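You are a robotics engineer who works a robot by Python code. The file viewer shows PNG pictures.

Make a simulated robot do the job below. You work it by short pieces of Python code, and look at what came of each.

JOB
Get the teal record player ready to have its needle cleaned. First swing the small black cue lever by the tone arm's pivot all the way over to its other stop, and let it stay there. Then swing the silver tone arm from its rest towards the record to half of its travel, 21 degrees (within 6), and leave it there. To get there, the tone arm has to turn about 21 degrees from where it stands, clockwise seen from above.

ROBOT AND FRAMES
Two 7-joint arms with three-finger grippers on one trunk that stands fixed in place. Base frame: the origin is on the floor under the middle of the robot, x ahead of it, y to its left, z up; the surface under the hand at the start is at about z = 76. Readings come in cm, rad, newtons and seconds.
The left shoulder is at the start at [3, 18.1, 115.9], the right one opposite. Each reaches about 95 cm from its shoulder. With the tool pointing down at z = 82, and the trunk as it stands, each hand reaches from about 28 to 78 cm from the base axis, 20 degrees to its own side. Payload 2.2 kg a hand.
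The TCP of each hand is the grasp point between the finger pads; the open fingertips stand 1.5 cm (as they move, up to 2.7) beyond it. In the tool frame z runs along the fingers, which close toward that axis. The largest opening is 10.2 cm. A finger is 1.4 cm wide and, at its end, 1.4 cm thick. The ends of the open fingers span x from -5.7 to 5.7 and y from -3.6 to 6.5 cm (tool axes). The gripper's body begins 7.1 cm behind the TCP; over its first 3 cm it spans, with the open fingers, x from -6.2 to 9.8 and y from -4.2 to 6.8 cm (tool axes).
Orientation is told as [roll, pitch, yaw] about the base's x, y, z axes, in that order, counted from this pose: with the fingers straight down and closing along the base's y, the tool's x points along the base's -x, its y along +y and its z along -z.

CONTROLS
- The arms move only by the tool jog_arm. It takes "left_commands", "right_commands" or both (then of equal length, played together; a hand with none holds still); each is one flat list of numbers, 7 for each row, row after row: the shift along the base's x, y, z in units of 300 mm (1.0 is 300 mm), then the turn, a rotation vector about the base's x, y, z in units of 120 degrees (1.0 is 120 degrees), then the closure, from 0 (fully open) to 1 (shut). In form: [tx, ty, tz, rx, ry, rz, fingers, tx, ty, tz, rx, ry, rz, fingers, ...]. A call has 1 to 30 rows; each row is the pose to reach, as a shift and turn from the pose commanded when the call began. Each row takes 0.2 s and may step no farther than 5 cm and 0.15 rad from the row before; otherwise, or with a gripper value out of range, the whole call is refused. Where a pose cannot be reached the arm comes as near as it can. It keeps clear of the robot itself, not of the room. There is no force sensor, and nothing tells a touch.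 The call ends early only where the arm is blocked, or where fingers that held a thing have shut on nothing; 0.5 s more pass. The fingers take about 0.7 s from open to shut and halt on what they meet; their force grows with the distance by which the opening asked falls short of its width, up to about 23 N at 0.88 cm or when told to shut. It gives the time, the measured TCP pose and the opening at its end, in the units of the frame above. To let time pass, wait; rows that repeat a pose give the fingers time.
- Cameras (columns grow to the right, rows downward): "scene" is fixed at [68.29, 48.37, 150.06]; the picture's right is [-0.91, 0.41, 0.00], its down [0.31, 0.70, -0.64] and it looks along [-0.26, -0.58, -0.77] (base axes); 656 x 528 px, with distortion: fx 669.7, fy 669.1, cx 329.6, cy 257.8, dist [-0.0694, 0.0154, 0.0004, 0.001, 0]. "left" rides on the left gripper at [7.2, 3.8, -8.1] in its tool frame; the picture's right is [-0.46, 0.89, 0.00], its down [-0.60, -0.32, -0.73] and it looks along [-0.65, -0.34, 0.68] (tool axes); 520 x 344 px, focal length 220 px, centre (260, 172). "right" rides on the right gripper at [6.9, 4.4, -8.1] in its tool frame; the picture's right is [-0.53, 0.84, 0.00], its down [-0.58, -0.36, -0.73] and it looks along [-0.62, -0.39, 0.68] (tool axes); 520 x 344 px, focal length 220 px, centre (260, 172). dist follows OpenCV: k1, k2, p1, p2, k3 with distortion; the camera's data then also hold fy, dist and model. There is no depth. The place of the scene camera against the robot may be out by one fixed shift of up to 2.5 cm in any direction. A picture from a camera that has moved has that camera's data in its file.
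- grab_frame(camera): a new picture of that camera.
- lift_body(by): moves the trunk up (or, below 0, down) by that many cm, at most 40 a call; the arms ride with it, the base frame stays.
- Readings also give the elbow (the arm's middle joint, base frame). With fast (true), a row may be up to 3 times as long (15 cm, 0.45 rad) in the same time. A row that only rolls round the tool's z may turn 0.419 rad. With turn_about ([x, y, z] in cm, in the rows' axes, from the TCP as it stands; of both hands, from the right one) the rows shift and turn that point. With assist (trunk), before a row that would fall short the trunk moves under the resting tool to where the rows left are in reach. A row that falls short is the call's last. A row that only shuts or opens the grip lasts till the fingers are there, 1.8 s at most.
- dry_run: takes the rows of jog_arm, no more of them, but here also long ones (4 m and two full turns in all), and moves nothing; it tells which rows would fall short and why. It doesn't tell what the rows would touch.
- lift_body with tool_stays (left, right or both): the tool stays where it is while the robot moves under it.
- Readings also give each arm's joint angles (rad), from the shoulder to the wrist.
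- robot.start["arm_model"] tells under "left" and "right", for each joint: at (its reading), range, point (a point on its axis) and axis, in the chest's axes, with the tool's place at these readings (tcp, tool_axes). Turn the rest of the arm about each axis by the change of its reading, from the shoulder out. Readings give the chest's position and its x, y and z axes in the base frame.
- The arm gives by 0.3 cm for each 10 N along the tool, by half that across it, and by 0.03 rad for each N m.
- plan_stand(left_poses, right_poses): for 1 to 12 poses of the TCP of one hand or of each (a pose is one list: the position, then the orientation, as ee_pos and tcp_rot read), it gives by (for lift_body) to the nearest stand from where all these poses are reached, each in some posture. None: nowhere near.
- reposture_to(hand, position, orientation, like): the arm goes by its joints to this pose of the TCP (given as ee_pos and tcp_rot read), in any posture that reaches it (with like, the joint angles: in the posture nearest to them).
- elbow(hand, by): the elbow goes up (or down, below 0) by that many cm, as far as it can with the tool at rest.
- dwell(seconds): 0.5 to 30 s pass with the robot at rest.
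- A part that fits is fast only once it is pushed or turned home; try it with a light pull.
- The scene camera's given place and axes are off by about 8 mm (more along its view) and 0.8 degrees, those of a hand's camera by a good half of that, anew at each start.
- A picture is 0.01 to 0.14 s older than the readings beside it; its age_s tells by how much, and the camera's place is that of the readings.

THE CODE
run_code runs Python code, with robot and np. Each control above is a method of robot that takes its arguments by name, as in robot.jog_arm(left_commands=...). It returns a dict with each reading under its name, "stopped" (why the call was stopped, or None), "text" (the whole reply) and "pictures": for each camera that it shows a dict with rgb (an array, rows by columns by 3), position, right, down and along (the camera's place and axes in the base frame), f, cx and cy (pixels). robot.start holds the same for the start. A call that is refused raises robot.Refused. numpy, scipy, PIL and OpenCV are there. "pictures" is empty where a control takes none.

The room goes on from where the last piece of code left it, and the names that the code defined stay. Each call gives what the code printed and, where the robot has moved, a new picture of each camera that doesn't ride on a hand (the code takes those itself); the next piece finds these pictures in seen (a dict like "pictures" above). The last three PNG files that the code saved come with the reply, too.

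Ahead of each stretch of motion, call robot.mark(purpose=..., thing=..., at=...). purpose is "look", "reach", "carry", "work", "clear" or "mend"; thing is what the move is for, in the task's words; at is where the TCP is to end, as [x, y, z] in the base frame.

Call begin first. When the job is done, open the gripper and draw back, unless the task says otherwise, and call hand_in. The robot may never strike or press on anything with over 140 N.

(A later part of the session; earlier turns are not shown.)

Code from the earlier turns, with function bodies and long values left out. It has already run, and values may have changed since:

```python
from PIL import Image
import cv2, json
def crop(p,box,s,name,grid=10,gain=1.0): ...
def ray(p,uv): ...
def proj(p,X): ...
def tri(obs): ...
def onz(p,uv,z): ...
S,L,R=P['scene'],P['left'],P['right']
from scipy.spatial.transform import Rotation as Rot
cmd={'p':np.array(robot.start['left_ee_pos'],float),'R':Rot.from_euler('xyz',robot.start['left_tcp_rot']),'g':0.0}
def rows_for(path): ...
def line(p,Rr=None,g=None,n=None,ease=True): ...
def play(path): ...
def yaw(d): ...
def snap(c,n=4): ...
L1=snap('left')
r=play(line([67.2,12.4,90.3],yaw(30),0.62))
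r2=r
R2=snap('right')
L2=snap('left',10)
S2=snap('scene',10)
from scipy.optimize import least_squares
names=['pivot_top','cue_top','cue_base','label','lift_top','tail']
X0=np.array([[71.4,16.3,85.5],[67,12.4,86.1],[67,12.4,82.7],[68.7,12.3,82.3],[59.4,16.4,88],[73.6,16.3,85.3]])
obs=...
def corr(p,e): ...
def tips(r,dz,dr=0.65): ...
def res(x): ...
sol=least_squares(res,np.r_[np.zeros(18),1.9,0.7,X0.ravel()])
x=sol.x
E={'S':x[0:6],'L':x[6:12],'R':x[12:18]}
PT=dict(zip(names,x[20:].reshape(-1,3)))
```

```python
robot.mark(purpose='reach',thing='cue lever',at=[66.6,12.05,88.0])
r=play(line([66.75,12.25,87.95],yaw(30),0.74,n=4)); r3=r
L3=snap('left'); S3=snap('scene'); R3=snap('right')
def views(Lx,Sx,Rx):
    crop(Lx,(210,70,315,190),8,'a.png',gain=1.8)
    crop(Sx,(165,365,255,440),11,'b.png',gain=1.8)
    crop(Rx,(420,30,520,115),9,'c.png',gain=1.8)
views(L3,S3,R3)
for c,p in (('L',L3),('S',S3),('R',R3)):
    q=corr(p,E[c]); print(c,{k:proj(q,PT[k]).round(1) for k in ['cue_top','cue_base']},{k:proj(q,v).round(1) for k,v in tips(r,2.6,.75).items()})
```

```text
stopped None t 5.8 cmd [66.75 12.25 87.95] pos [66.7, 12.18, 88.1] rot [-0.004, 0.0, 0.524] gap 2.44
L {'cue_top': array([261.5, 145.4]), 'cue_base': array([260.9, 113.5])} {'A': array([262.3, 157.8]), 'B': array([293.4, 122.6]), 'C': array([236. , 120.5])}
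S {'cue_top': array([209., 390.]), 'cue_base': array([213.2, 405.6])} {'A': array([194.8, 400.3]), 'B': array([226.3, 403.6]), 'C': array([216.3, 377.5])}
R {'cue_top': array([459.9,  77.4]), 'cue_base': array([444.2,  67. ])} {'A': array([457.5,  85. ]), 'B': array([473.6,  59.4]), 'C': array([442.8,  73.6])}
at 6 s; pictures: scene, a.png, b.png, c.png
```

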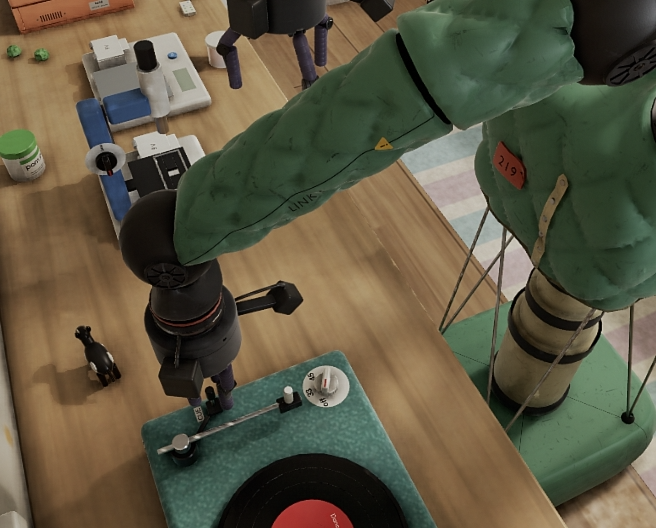

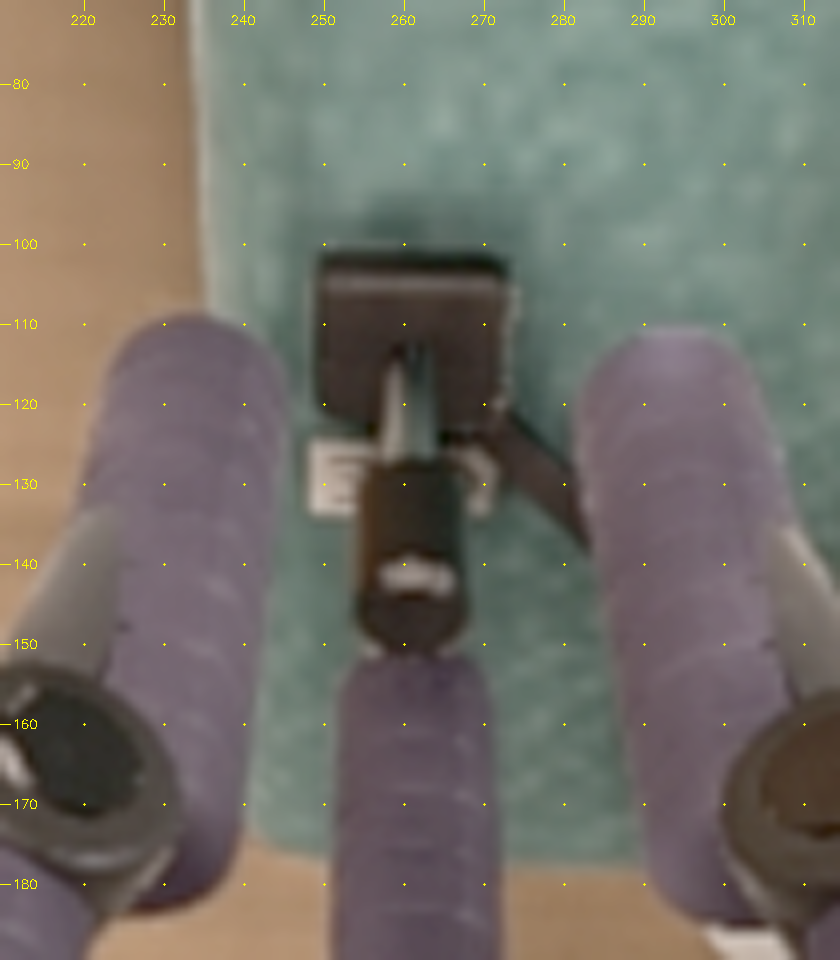

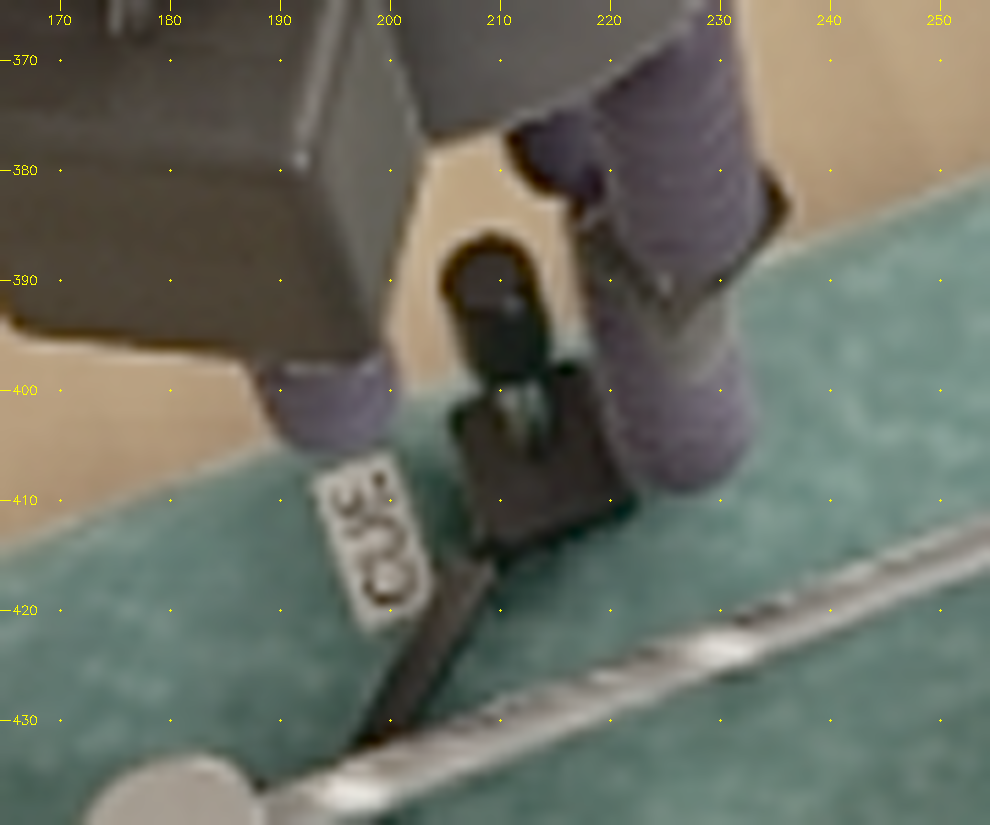

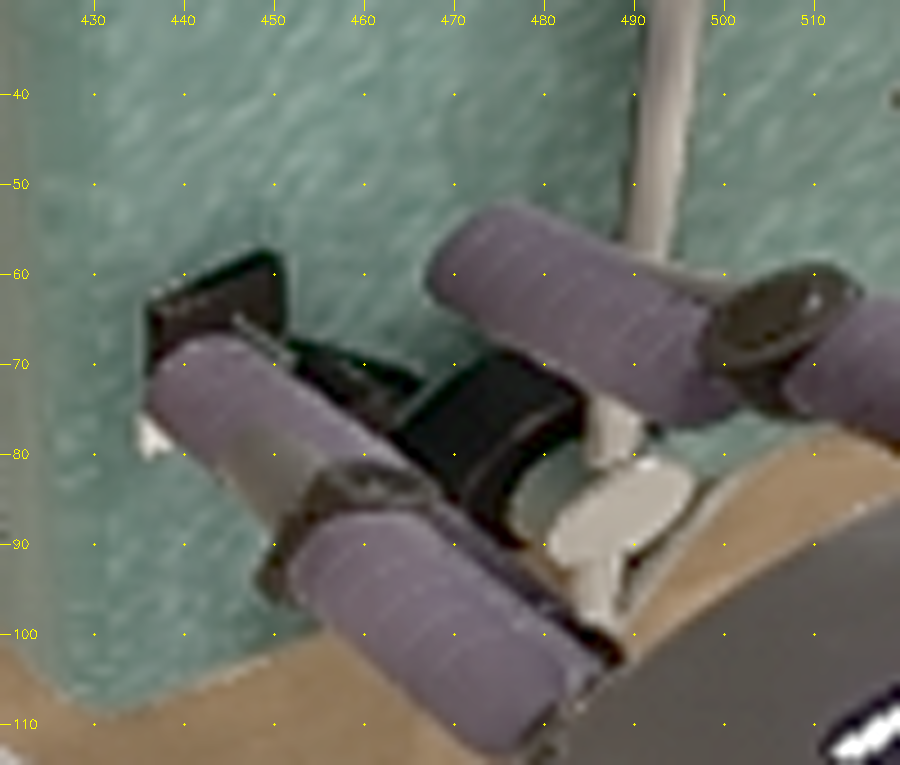

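```python
robot.mark(purpose='work',thing='cue lever',at=[65.85,12.1,88.0])
r=play(line([65.88,12.17,87.85],n=3)); r4=r
L4=snap('left'); S4=snap('scene'); R4=snap('right')
views(L4,S4,R4)
def pr(r,*ps):
    for c,p in zip('LSR',ps):
        q=corr(p,E[c]); print(c,{k:proj(q,PT[k]).round(1) for k in ['cue_top','cue_base']},{k:proj(q,v).round(1) for k,v in tips(r,2.6,.75).items()})
pr(r,L4,S4,R4)
```

```text
stopped None t 7.0 cmd [65.88 12.17 87.85] pos [65.86, 12.03, 88.07] rot [-0.006, -0.002, 0.524] gap 2.44
L {'cue_top': array([262.7, 158.1]), 'cue_base': array([261.9, 125.1])} {'A': array([261.8, 159.9]), 'B': array([293. , 124.7]), 'C': array([235.1, 122.7])}
S {'cue_top': array([209., 390.]), 'cue_base': array([213.2, 405.6])} {'A': array([201.9, 396.4]), 'B': array([233.3, 399.7]), 'C': array([223.2, 373.8])}
R {'cue_top': array([459.9,  77.4]), 'cue_base': array([444.2,  67. ])} {'A': array([456.2,  80.5]), 'B': array([472.4,  54.1]), 'C': array([441.2,  68.7])}
at 7 s; pictures: scene, a.png, b.png, c.png
```

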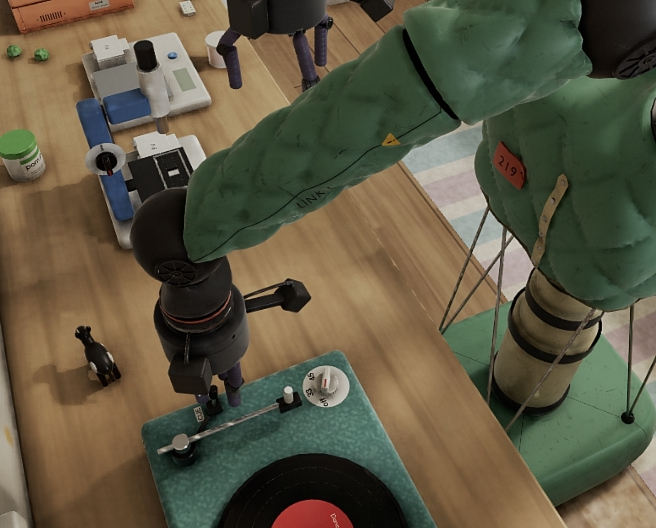

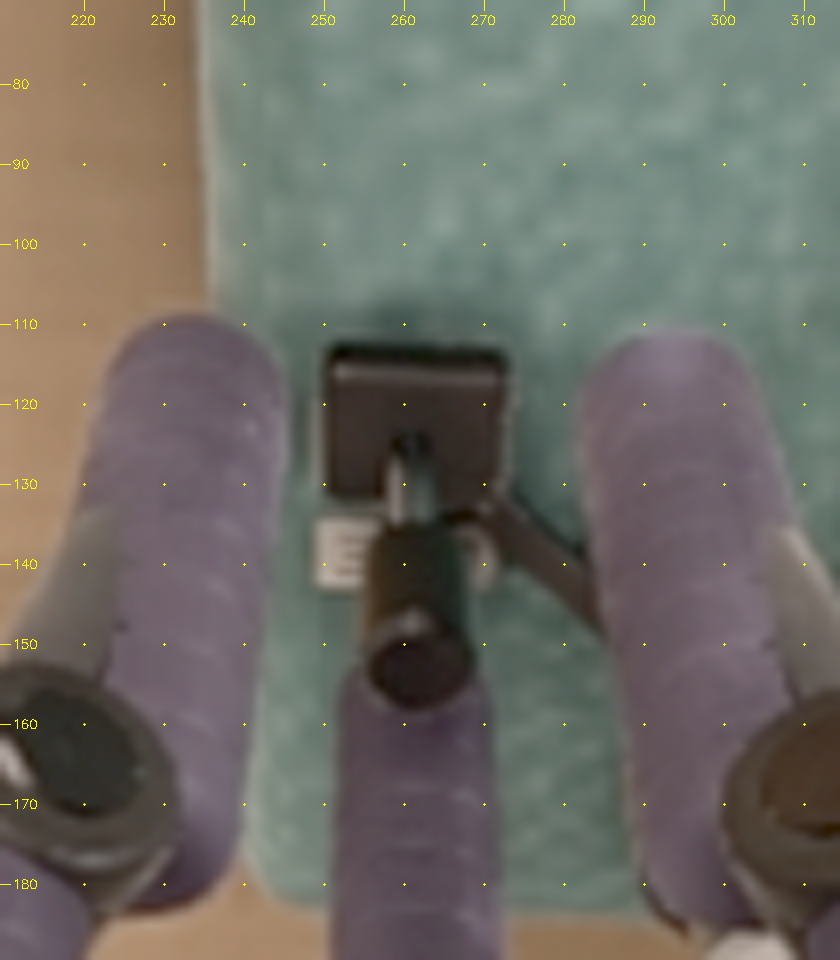

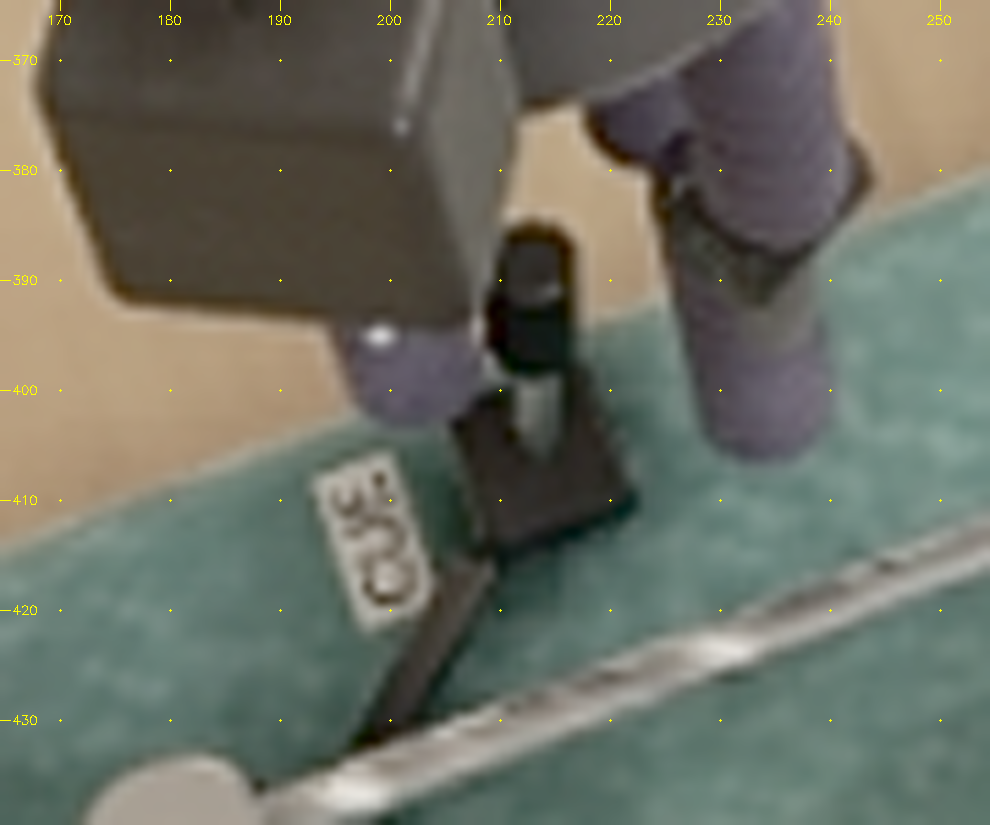

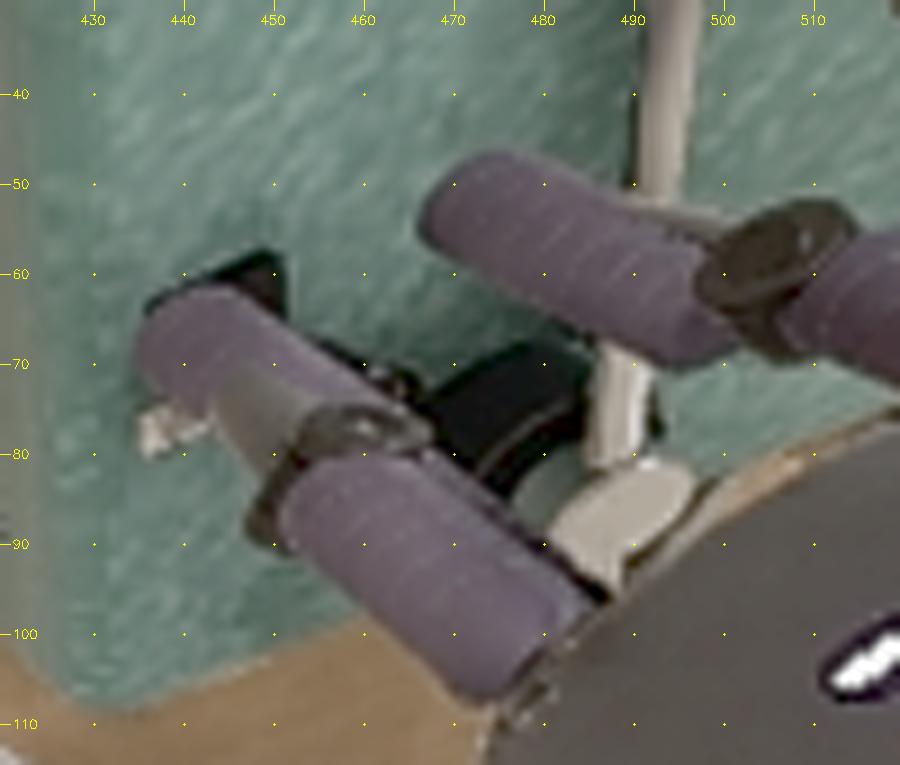

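```python
H=np.array([66.97,12.01,82.64])
def tcp_for(th,rho=2.8):
    t=np.radians(th)
    return np.array([H[0]-rho*np.sin(t)+.45*np.cos(t)-1.25,12.17,H[2]+rho*np.cos(t)+.45*np.sin(t)+2.6-0.2])
def lev(th,l=3.61):
    t=np.radians(th); return H+l*np.array([-np.sin(t),0,np.cos(t)])
def views2(Lx,Sx,Rx):
    for c,p,box,s,nm in (('L',Lx,(220,95,305,185),10,'a.png'),('S',Sx,(185,365,265,430),12,'b.png'),('R',Rx,(420,20,500,95),11,'c.png')):
        crop(p,box,s,nm,gain=1.9)
        a=np.array(Image.open(nm)); q=corr(p,E[c])
        for th in range(0,91,10):
            u,v=proj(q,lev(th)); P_=(int((u-box[0]+.5)*s),int((v-box[1]+.5)*s))
            cv2.circle(a,P_,2,(255,0,0),-1); cv2.putText(a,str(th),(P_[0]+3,P_[1]-3),0,0.35,(255,60,60),1)
        Image.fromarray(a).save(nm)
robot.mark(purpose='work',thing='cue lever',at=[float(v) for v in tcp_for(33)])
r=play([(tcp_for(t),cmd['R'],cmd['g']) for t in (13,20,27,33)]); r5=r
L5=snap('left'); S5=snap('scene'); R5=snap('right')
views2(L5,S5,R5); pr(r,L5,S5,R5)
```

```text
stopped None t 8.1 cmd [64.57 12.17 87.63] pos [64.61, 12.08, 87.75] rot [-0.006, 0.0, 0.524] gap 2.44
L {'cue_top': array([261.7, 173.9]), 'cue_base': array([261.1, 140. ])} {'A': array([262.4, 158.7]), 'B': array([293.6, 123.5]), 'C': array([235.9, 121.5])}
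S {'cue_top': array([209., 390.]), 'cue_base': array([213.2, 405.6])} {'A': array([213.6, 394. ]), 'B': array([245. , 397.2]), 'C': array([234.5, 371.5])}
R {'cue_top': array([459.9,  77.4]), 'cue_base': array([444.2,  67. ])} {'A': array([455.3,  71.6]), 'B': array([471.8,  43.8]), 'C': array([440.1,  59.2])}
at 8 s; pictures: scene, a.png, b.png, c.png
```

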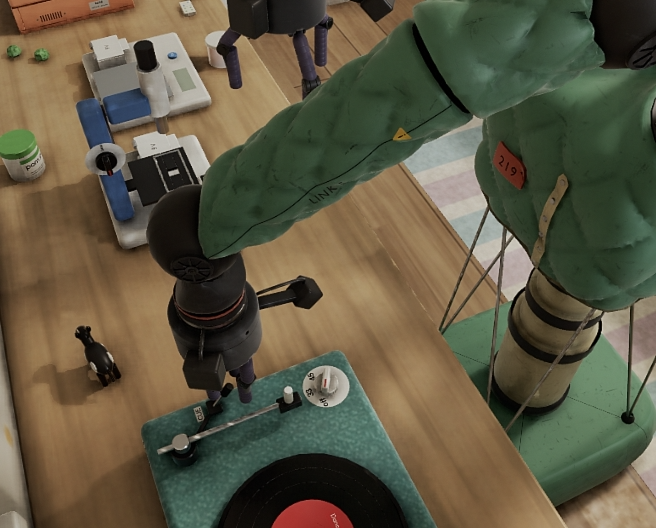

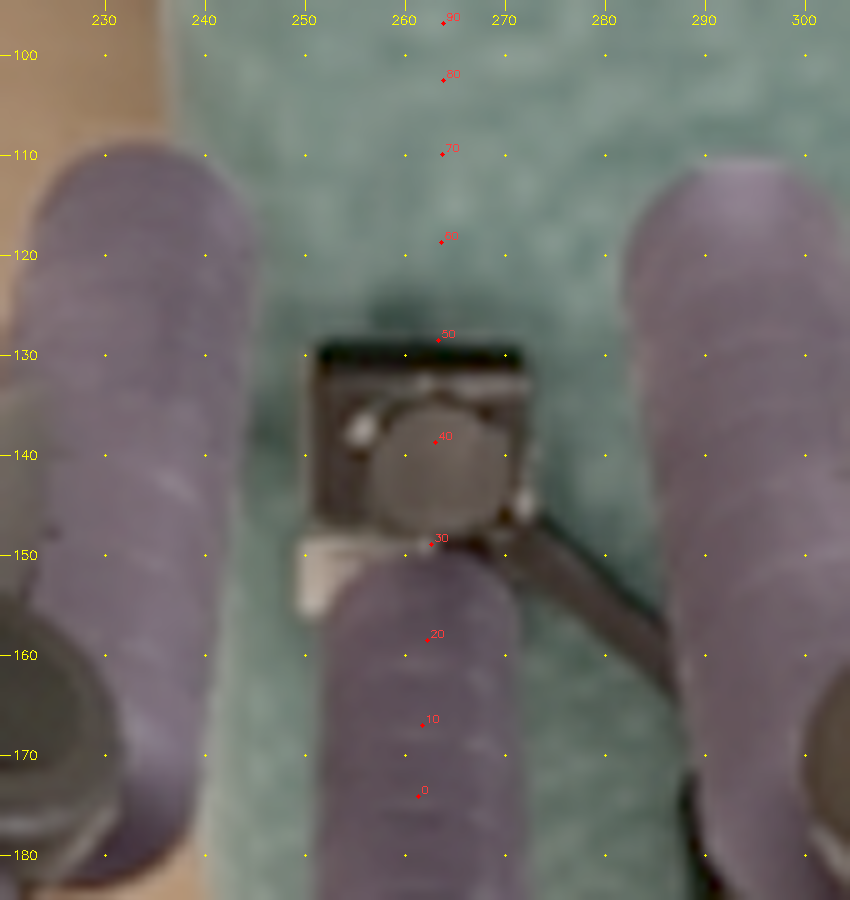

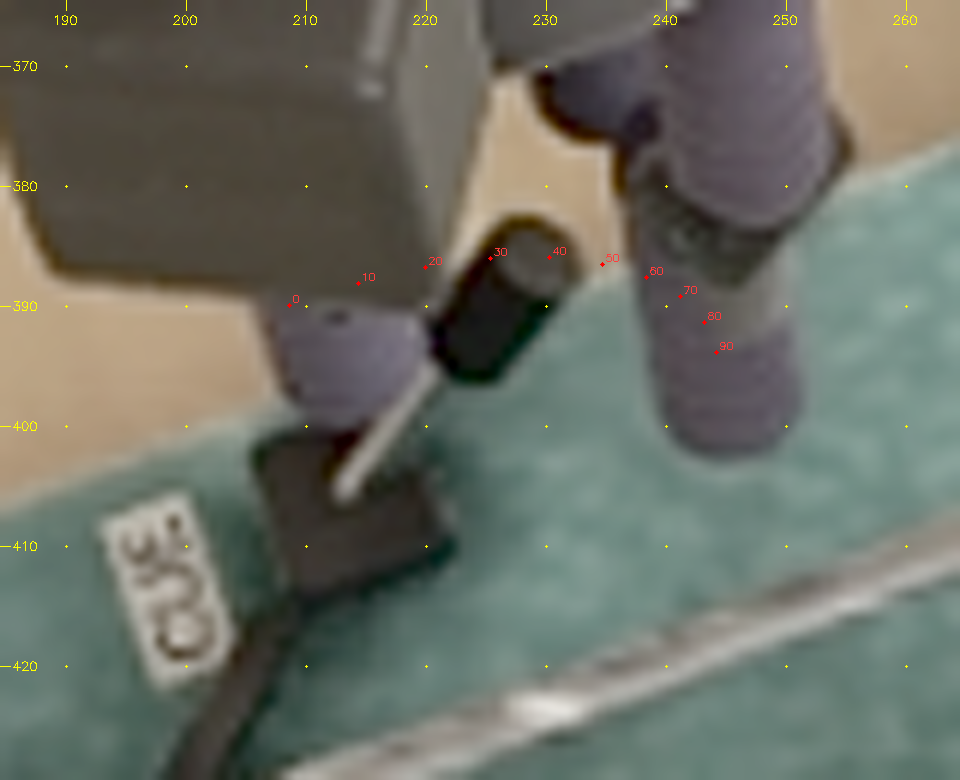

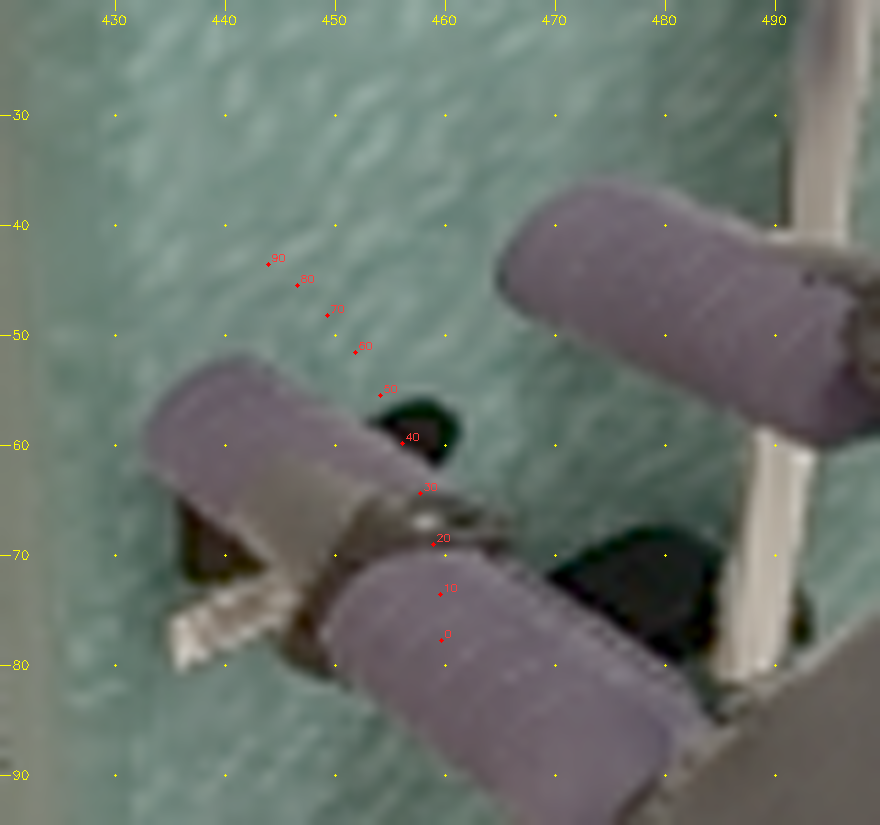

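```python
robot.mark(purpose='work',thing='cue lever',at=[float(v) for v in tcp_for(43,2.9)])
r=play([(tcp_for(t,rho),cmd['R'],cmd['g']) for t,rho in ((38,2.85),(43,2.9))]); r6=r
L6=snap('left'); S6=snap('scene'); R6=snap('right')
views2(L6,S6,R6); pr(r,L6,S6,R6)
```

```text
stopped None t 8.8 cmd [64.07 12.17 87.47] pos [63.93, 12.12, 87.68] rot [-0.004, 0.0, 0.521] gap 2.44
L {'cue_top': array([262.2, 181.9]), 'cue_base': array([261.6, 147.4])} {'A': array([264. , 159.1]), 'B': array([296.1, 123.4]), 'C': array([237.5, 121.3])}
S {'cue_top': array([209., 390.]), 'cue_base': array([213.2, 405.6])} {'A': array([219.9, 392.3]), 'B': array([251.1, 395.6]), 'C': array([240.7, 370. ])}
R {'cue_top': array([459.9,  77.4]), 'cue_base': array([444.3,  67. ])} {'A': array([455.4,  66.8]), 'B': array([472.3,  38.3]), 'C': array([440. ,  54.1])}
at 9 s; pictures: scene, a.png, b.png, c.png
```

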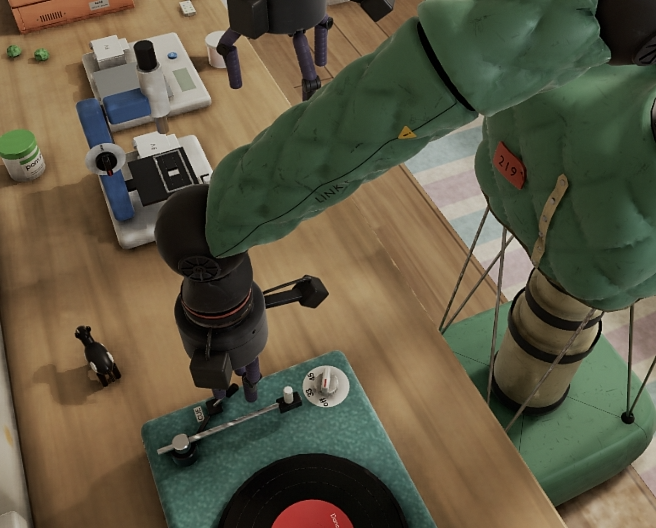

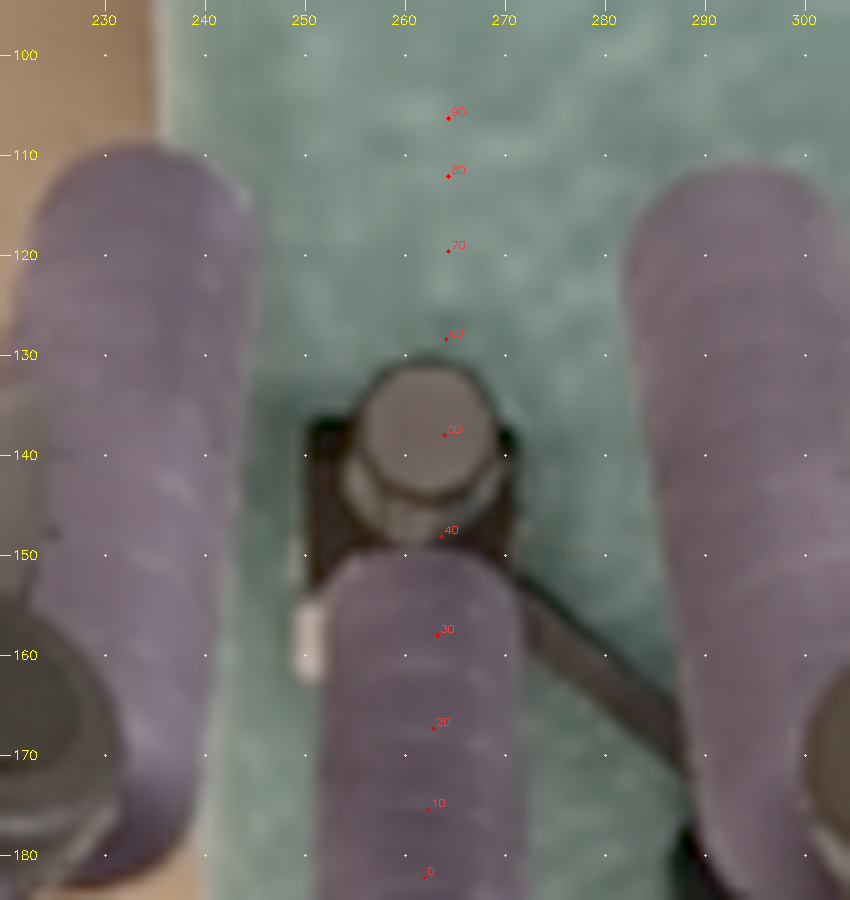

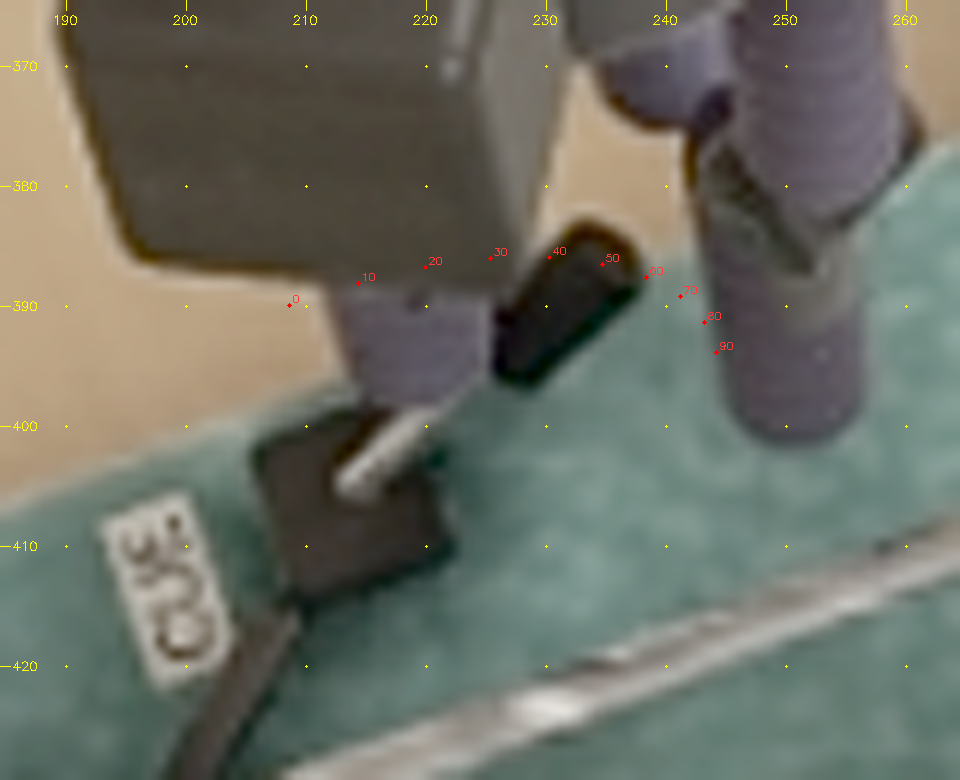

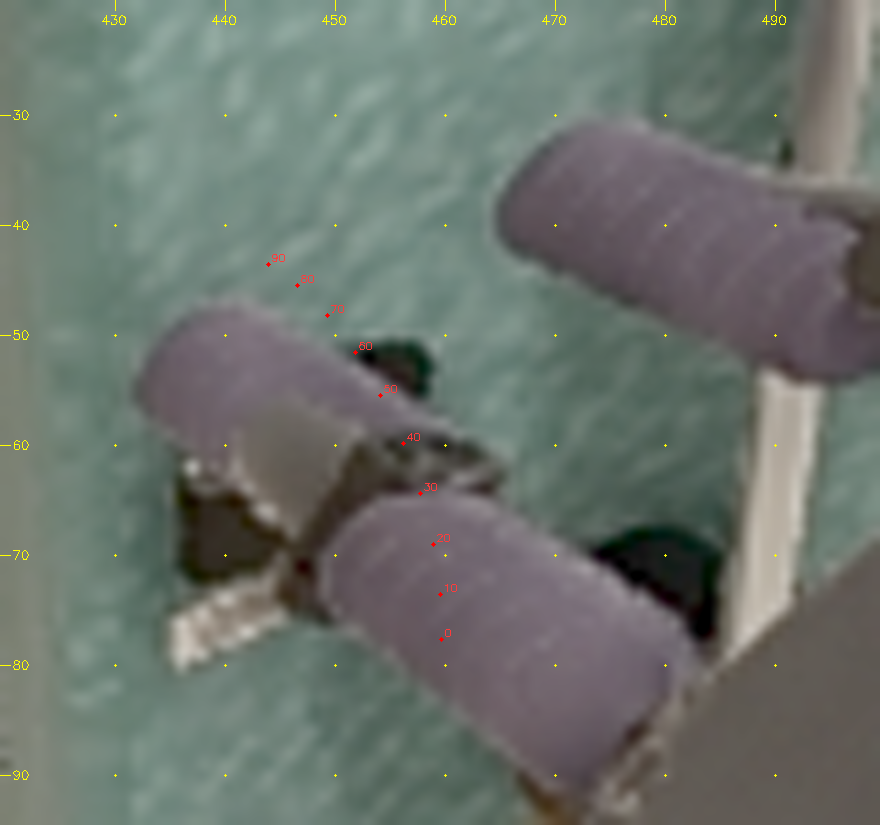

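```python
robot.mark(purpose='work',thing='cue lever',at=[float(v) for v in tcp_for(53,2.95)])
r=play([(tcp_for(t,rho),cmd['R'],cmd['g']) for t,rho in ((48,2.93),(53,2.95))]); r7=r
L7=snap('left'); S7=snap('scene'); R7=snap('right')
views2(L7,S7,R7); pr(r,L7,S7,R7)
```

```text
stopped None t 9.8 cmd [63.63 12.17 87.17] pos [63.86, 12.07, 87.65] rot [-0.007, -0.009, 0.524] gap 2.59
L {'cue_top': array([262.1, 181.5]), 'cue_base': array([261.4, 146.7])} {'A': array([263.3, 158.8]), 'B': array([296.6, 121.5]), 'C': array([235.4, 119.3])}
S {'cue_top': array([209., 390.]), 'cue_base': array([213.2, 405.6])} {'A': array([219.5, 392.2]), 'B': array([252. , 395.6]), 'C': array([241. , 369.1])}
R {'cue_top': array([460. ,  77.3]), 'cue_base': array([444.4,  66.9])} {'A': array([455.1,  67.1]), 'B': array([472.4,  37.3]), 'C': array([438.9,  53.8])}
at 10 s; pictures: scene, a.png, b.png, c.png
```

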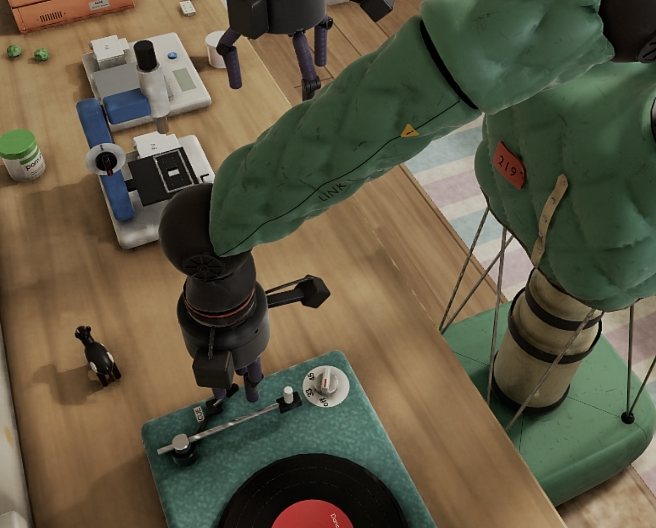

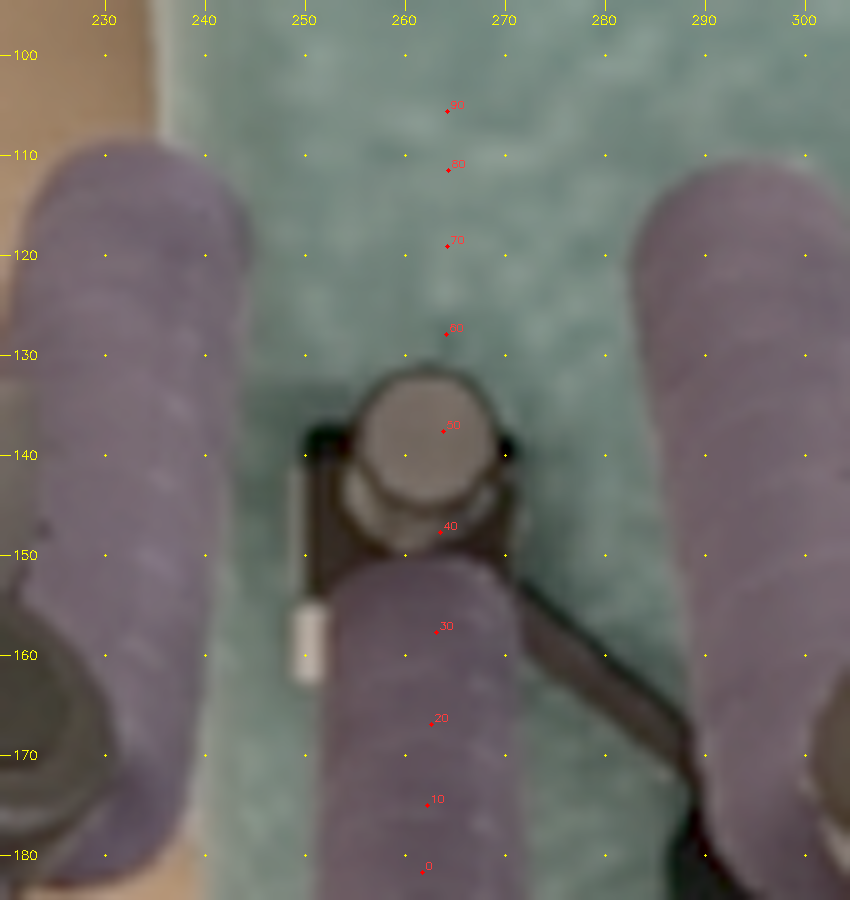

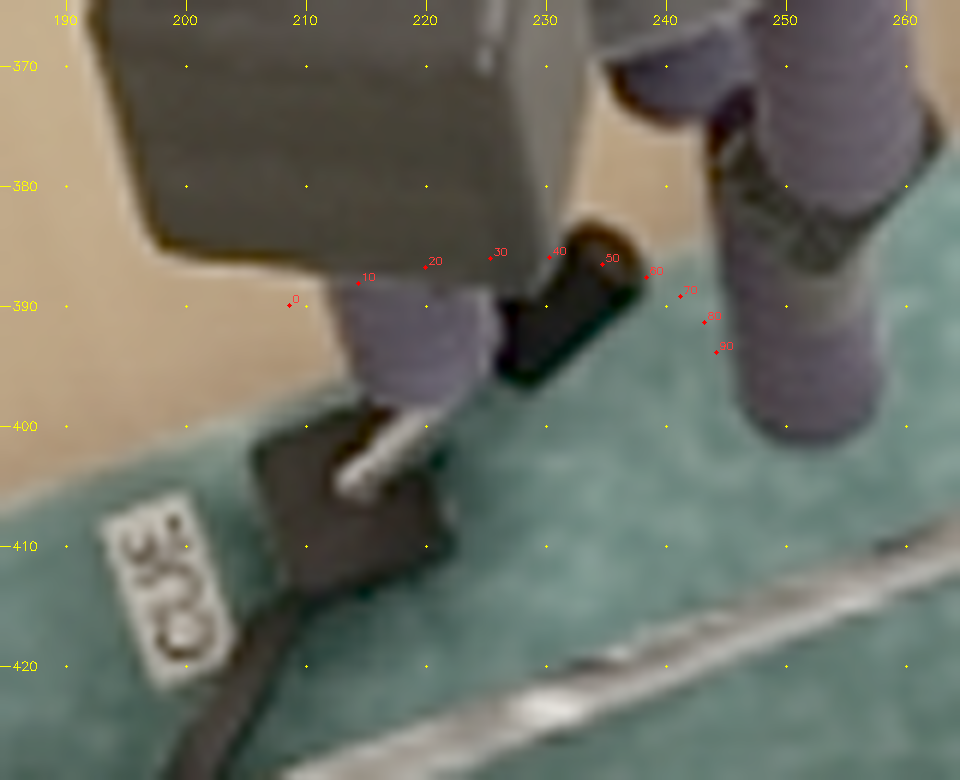

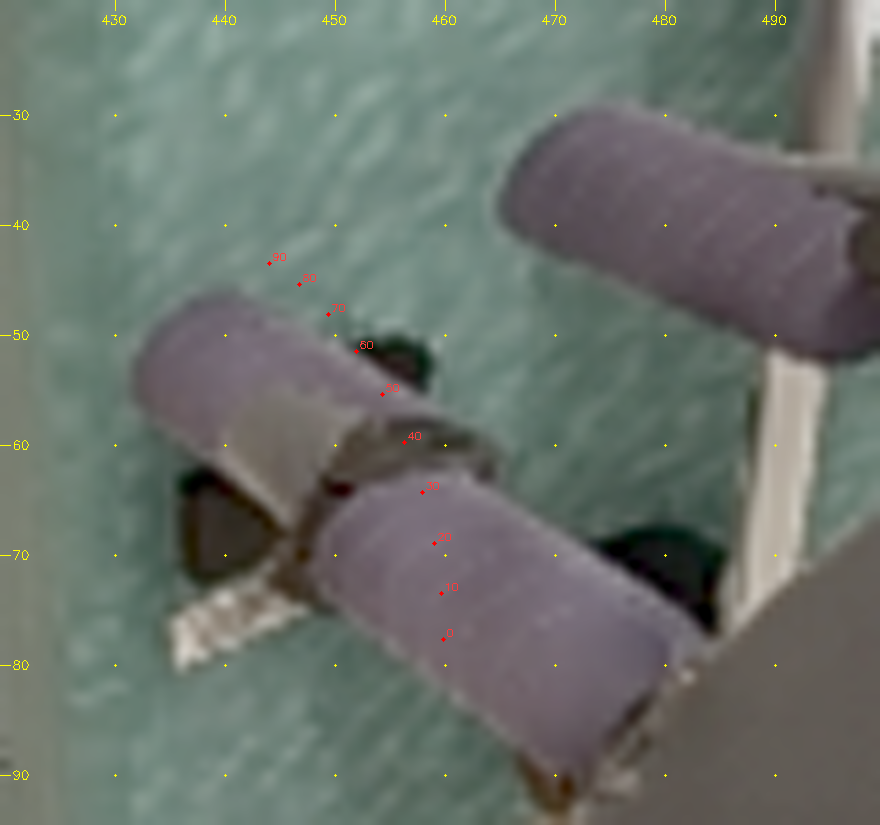

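```python
robot.mark(purpose='reach',thing='tone arm',at=[59.52,16.05,88.9])
wp=[(63.95,12.17,87.9),(64.0,12.2,89.0),(63.7,12.5,90.2),(62.8,13.3,91.1),(61.5,14.5,91.5),(60.3,15.5,91.4),(59.6,16.08,91.0)]
r=play([(np.array(p),cmd['R'],0.74 if i<2 else 0.70) for i,p in enumerate(wp)]); r8=r
L8=snap('left'); S8=snap('scene'); R8=snap('right')
crop(L8,(150,70,340,240),6,'a.png',gain=1.6)
crop(S8,(150,350,320,470),7,'b.png',gain=1.6)
crop(R8,(420,0,520,105),9,'c.png',gain=1.8)
for c,p in zip('LSR',(L8,S8,R8)):
    q=corr(p,E[c]); print(c,{k:proj(q,PT[k]).round(1) for k in ['lift_top','pivot_top','tail']},'lev50',proj(q,lev(50)).round(1),{k:proj(q,v).round(1) for k,v in tips(r,2.6,.75).items()})
```

```text
stopped None t 11.6 cmd [59.6  16.08 91.  ] pos [59.47, 15.98, 91.1] rot [-0.005, -0.003, 0.525] gap 2.87
L {'lift_top': array([265.8, 126.2]), 'pivot_top': array([258.4, 202.3]), 'tail': array([257.5, 213. ])} lev50 [216.2 150.2] {'A': array([263., 159.]), 'B': array([298. , 119.6]), 'C': array([233.5, 117.3])}
S {'lift_top': array([287.4, 389.4]), 'pivot_top': array([180.3, 441.7]), 'tail': array([157.3, 451.3])} lev50 [234.7 386.5] {'A': array([267.1, 392.5]), 'B': array([304. , 396.1]), 'C': array([290. , 366.3])}
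R {'lift_top': array([517.7,   1. ]), 'pivot_top': array([488.8,  86.5]), 'tail': array([486.3,  99.5])} lev50 [453.9  55.6] {'A': array([519.2,  24.7]), 'B': array([552.4, -23.2]), 'C': array([500.5,   3.9])}
at 12 s; pictures: scene, a.png, b.png, c.png
```

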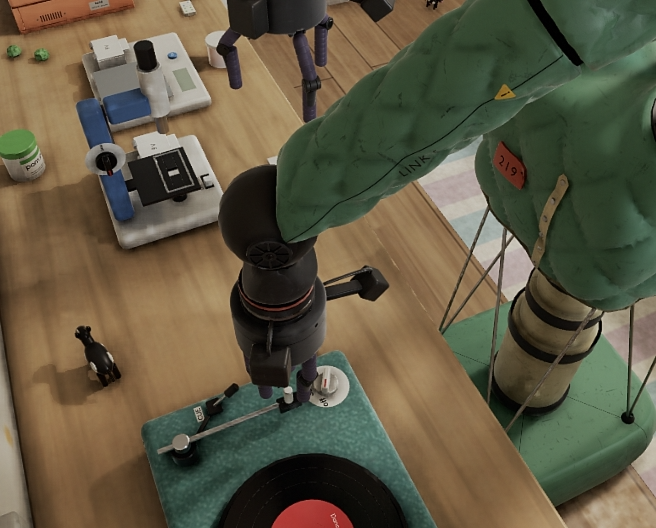

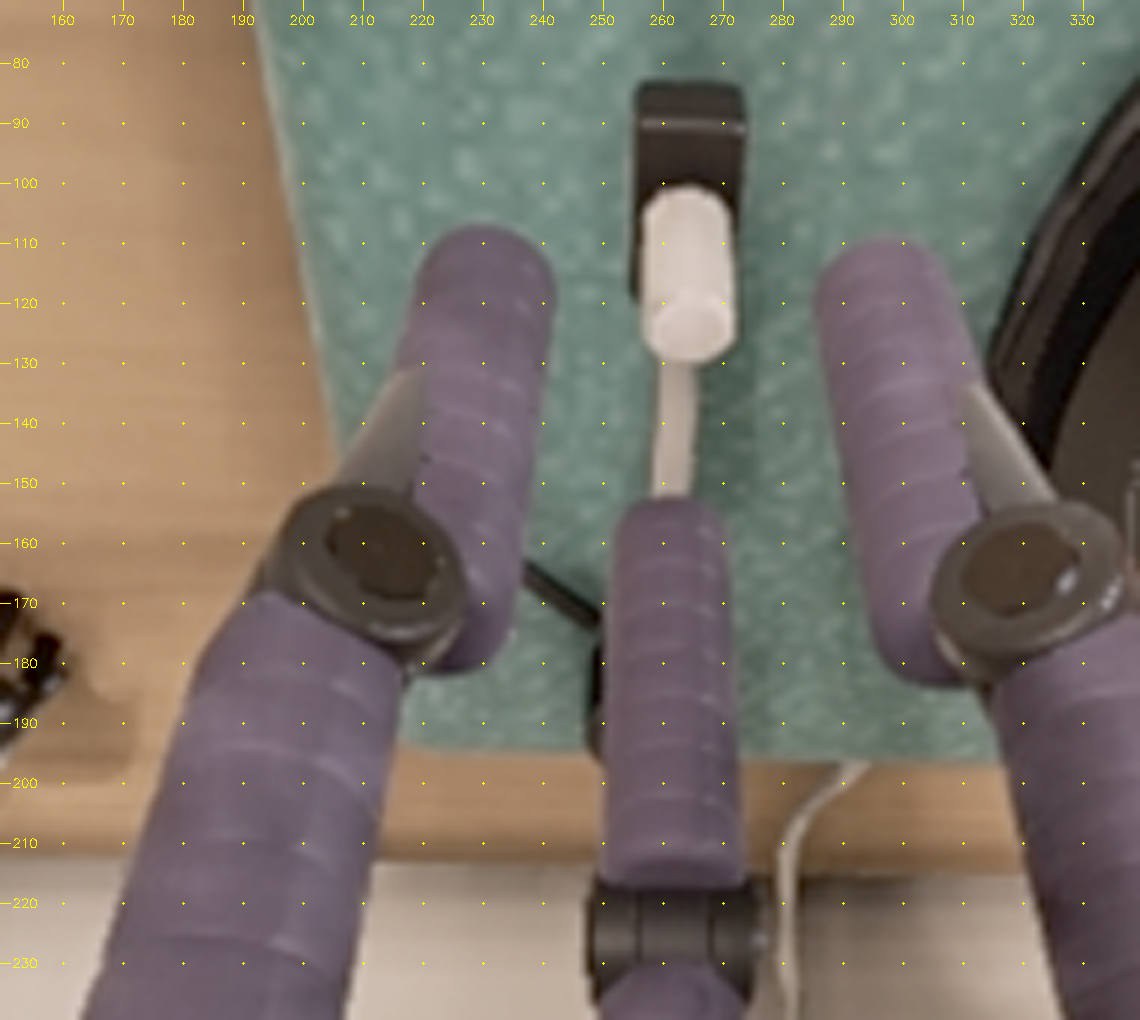

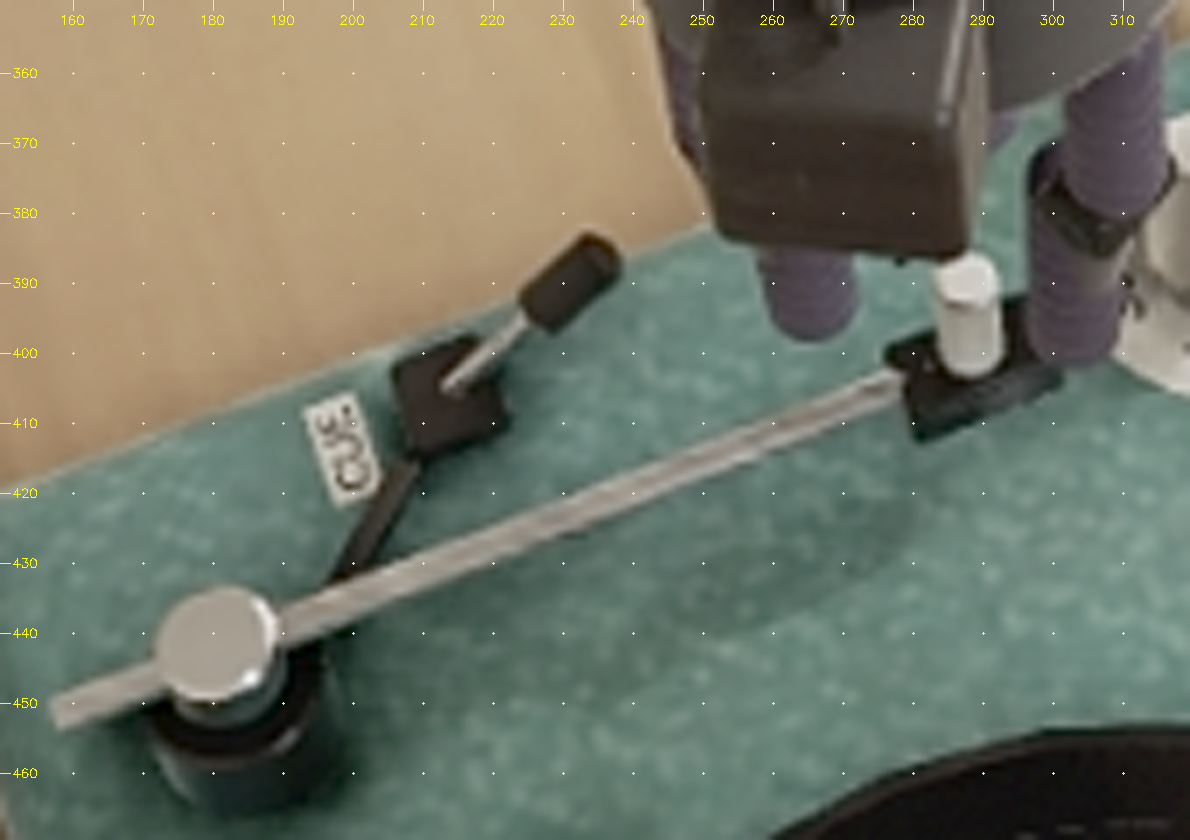

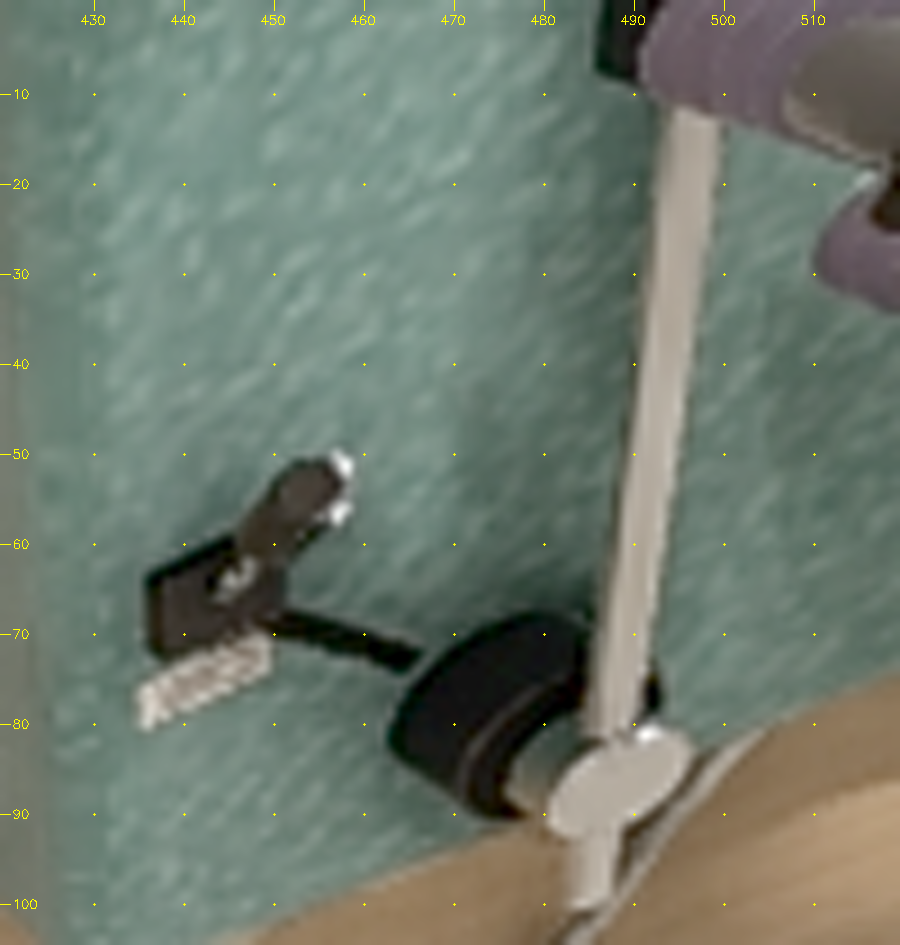

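```python
robot.mark(purpose='reach',thing='tone arm',at=[59.5,16.05,88.85])
path=line([59.55,16.1,88.7],g=0.78,n=4)
path+= [(path[-1][0],cmd['R'],0.93)]
r=play(path); r9=r
L9=snap('left'); S9=snap('scene')
crop(L9,(190,80,330,210),7,'a.png',gain=1.6)
crop(S9,(150,350,320,470),7,'b.png',gain=1.6)
```

```text
stopped None t 13.4 cmd [59.55 16.1  88.7 ] pos [59.48, 16.02, 88.88] rot [-0.004, 0.001, 0.525] gap 0.76
at 13 s; pictures: scene, a.png, b.png
```

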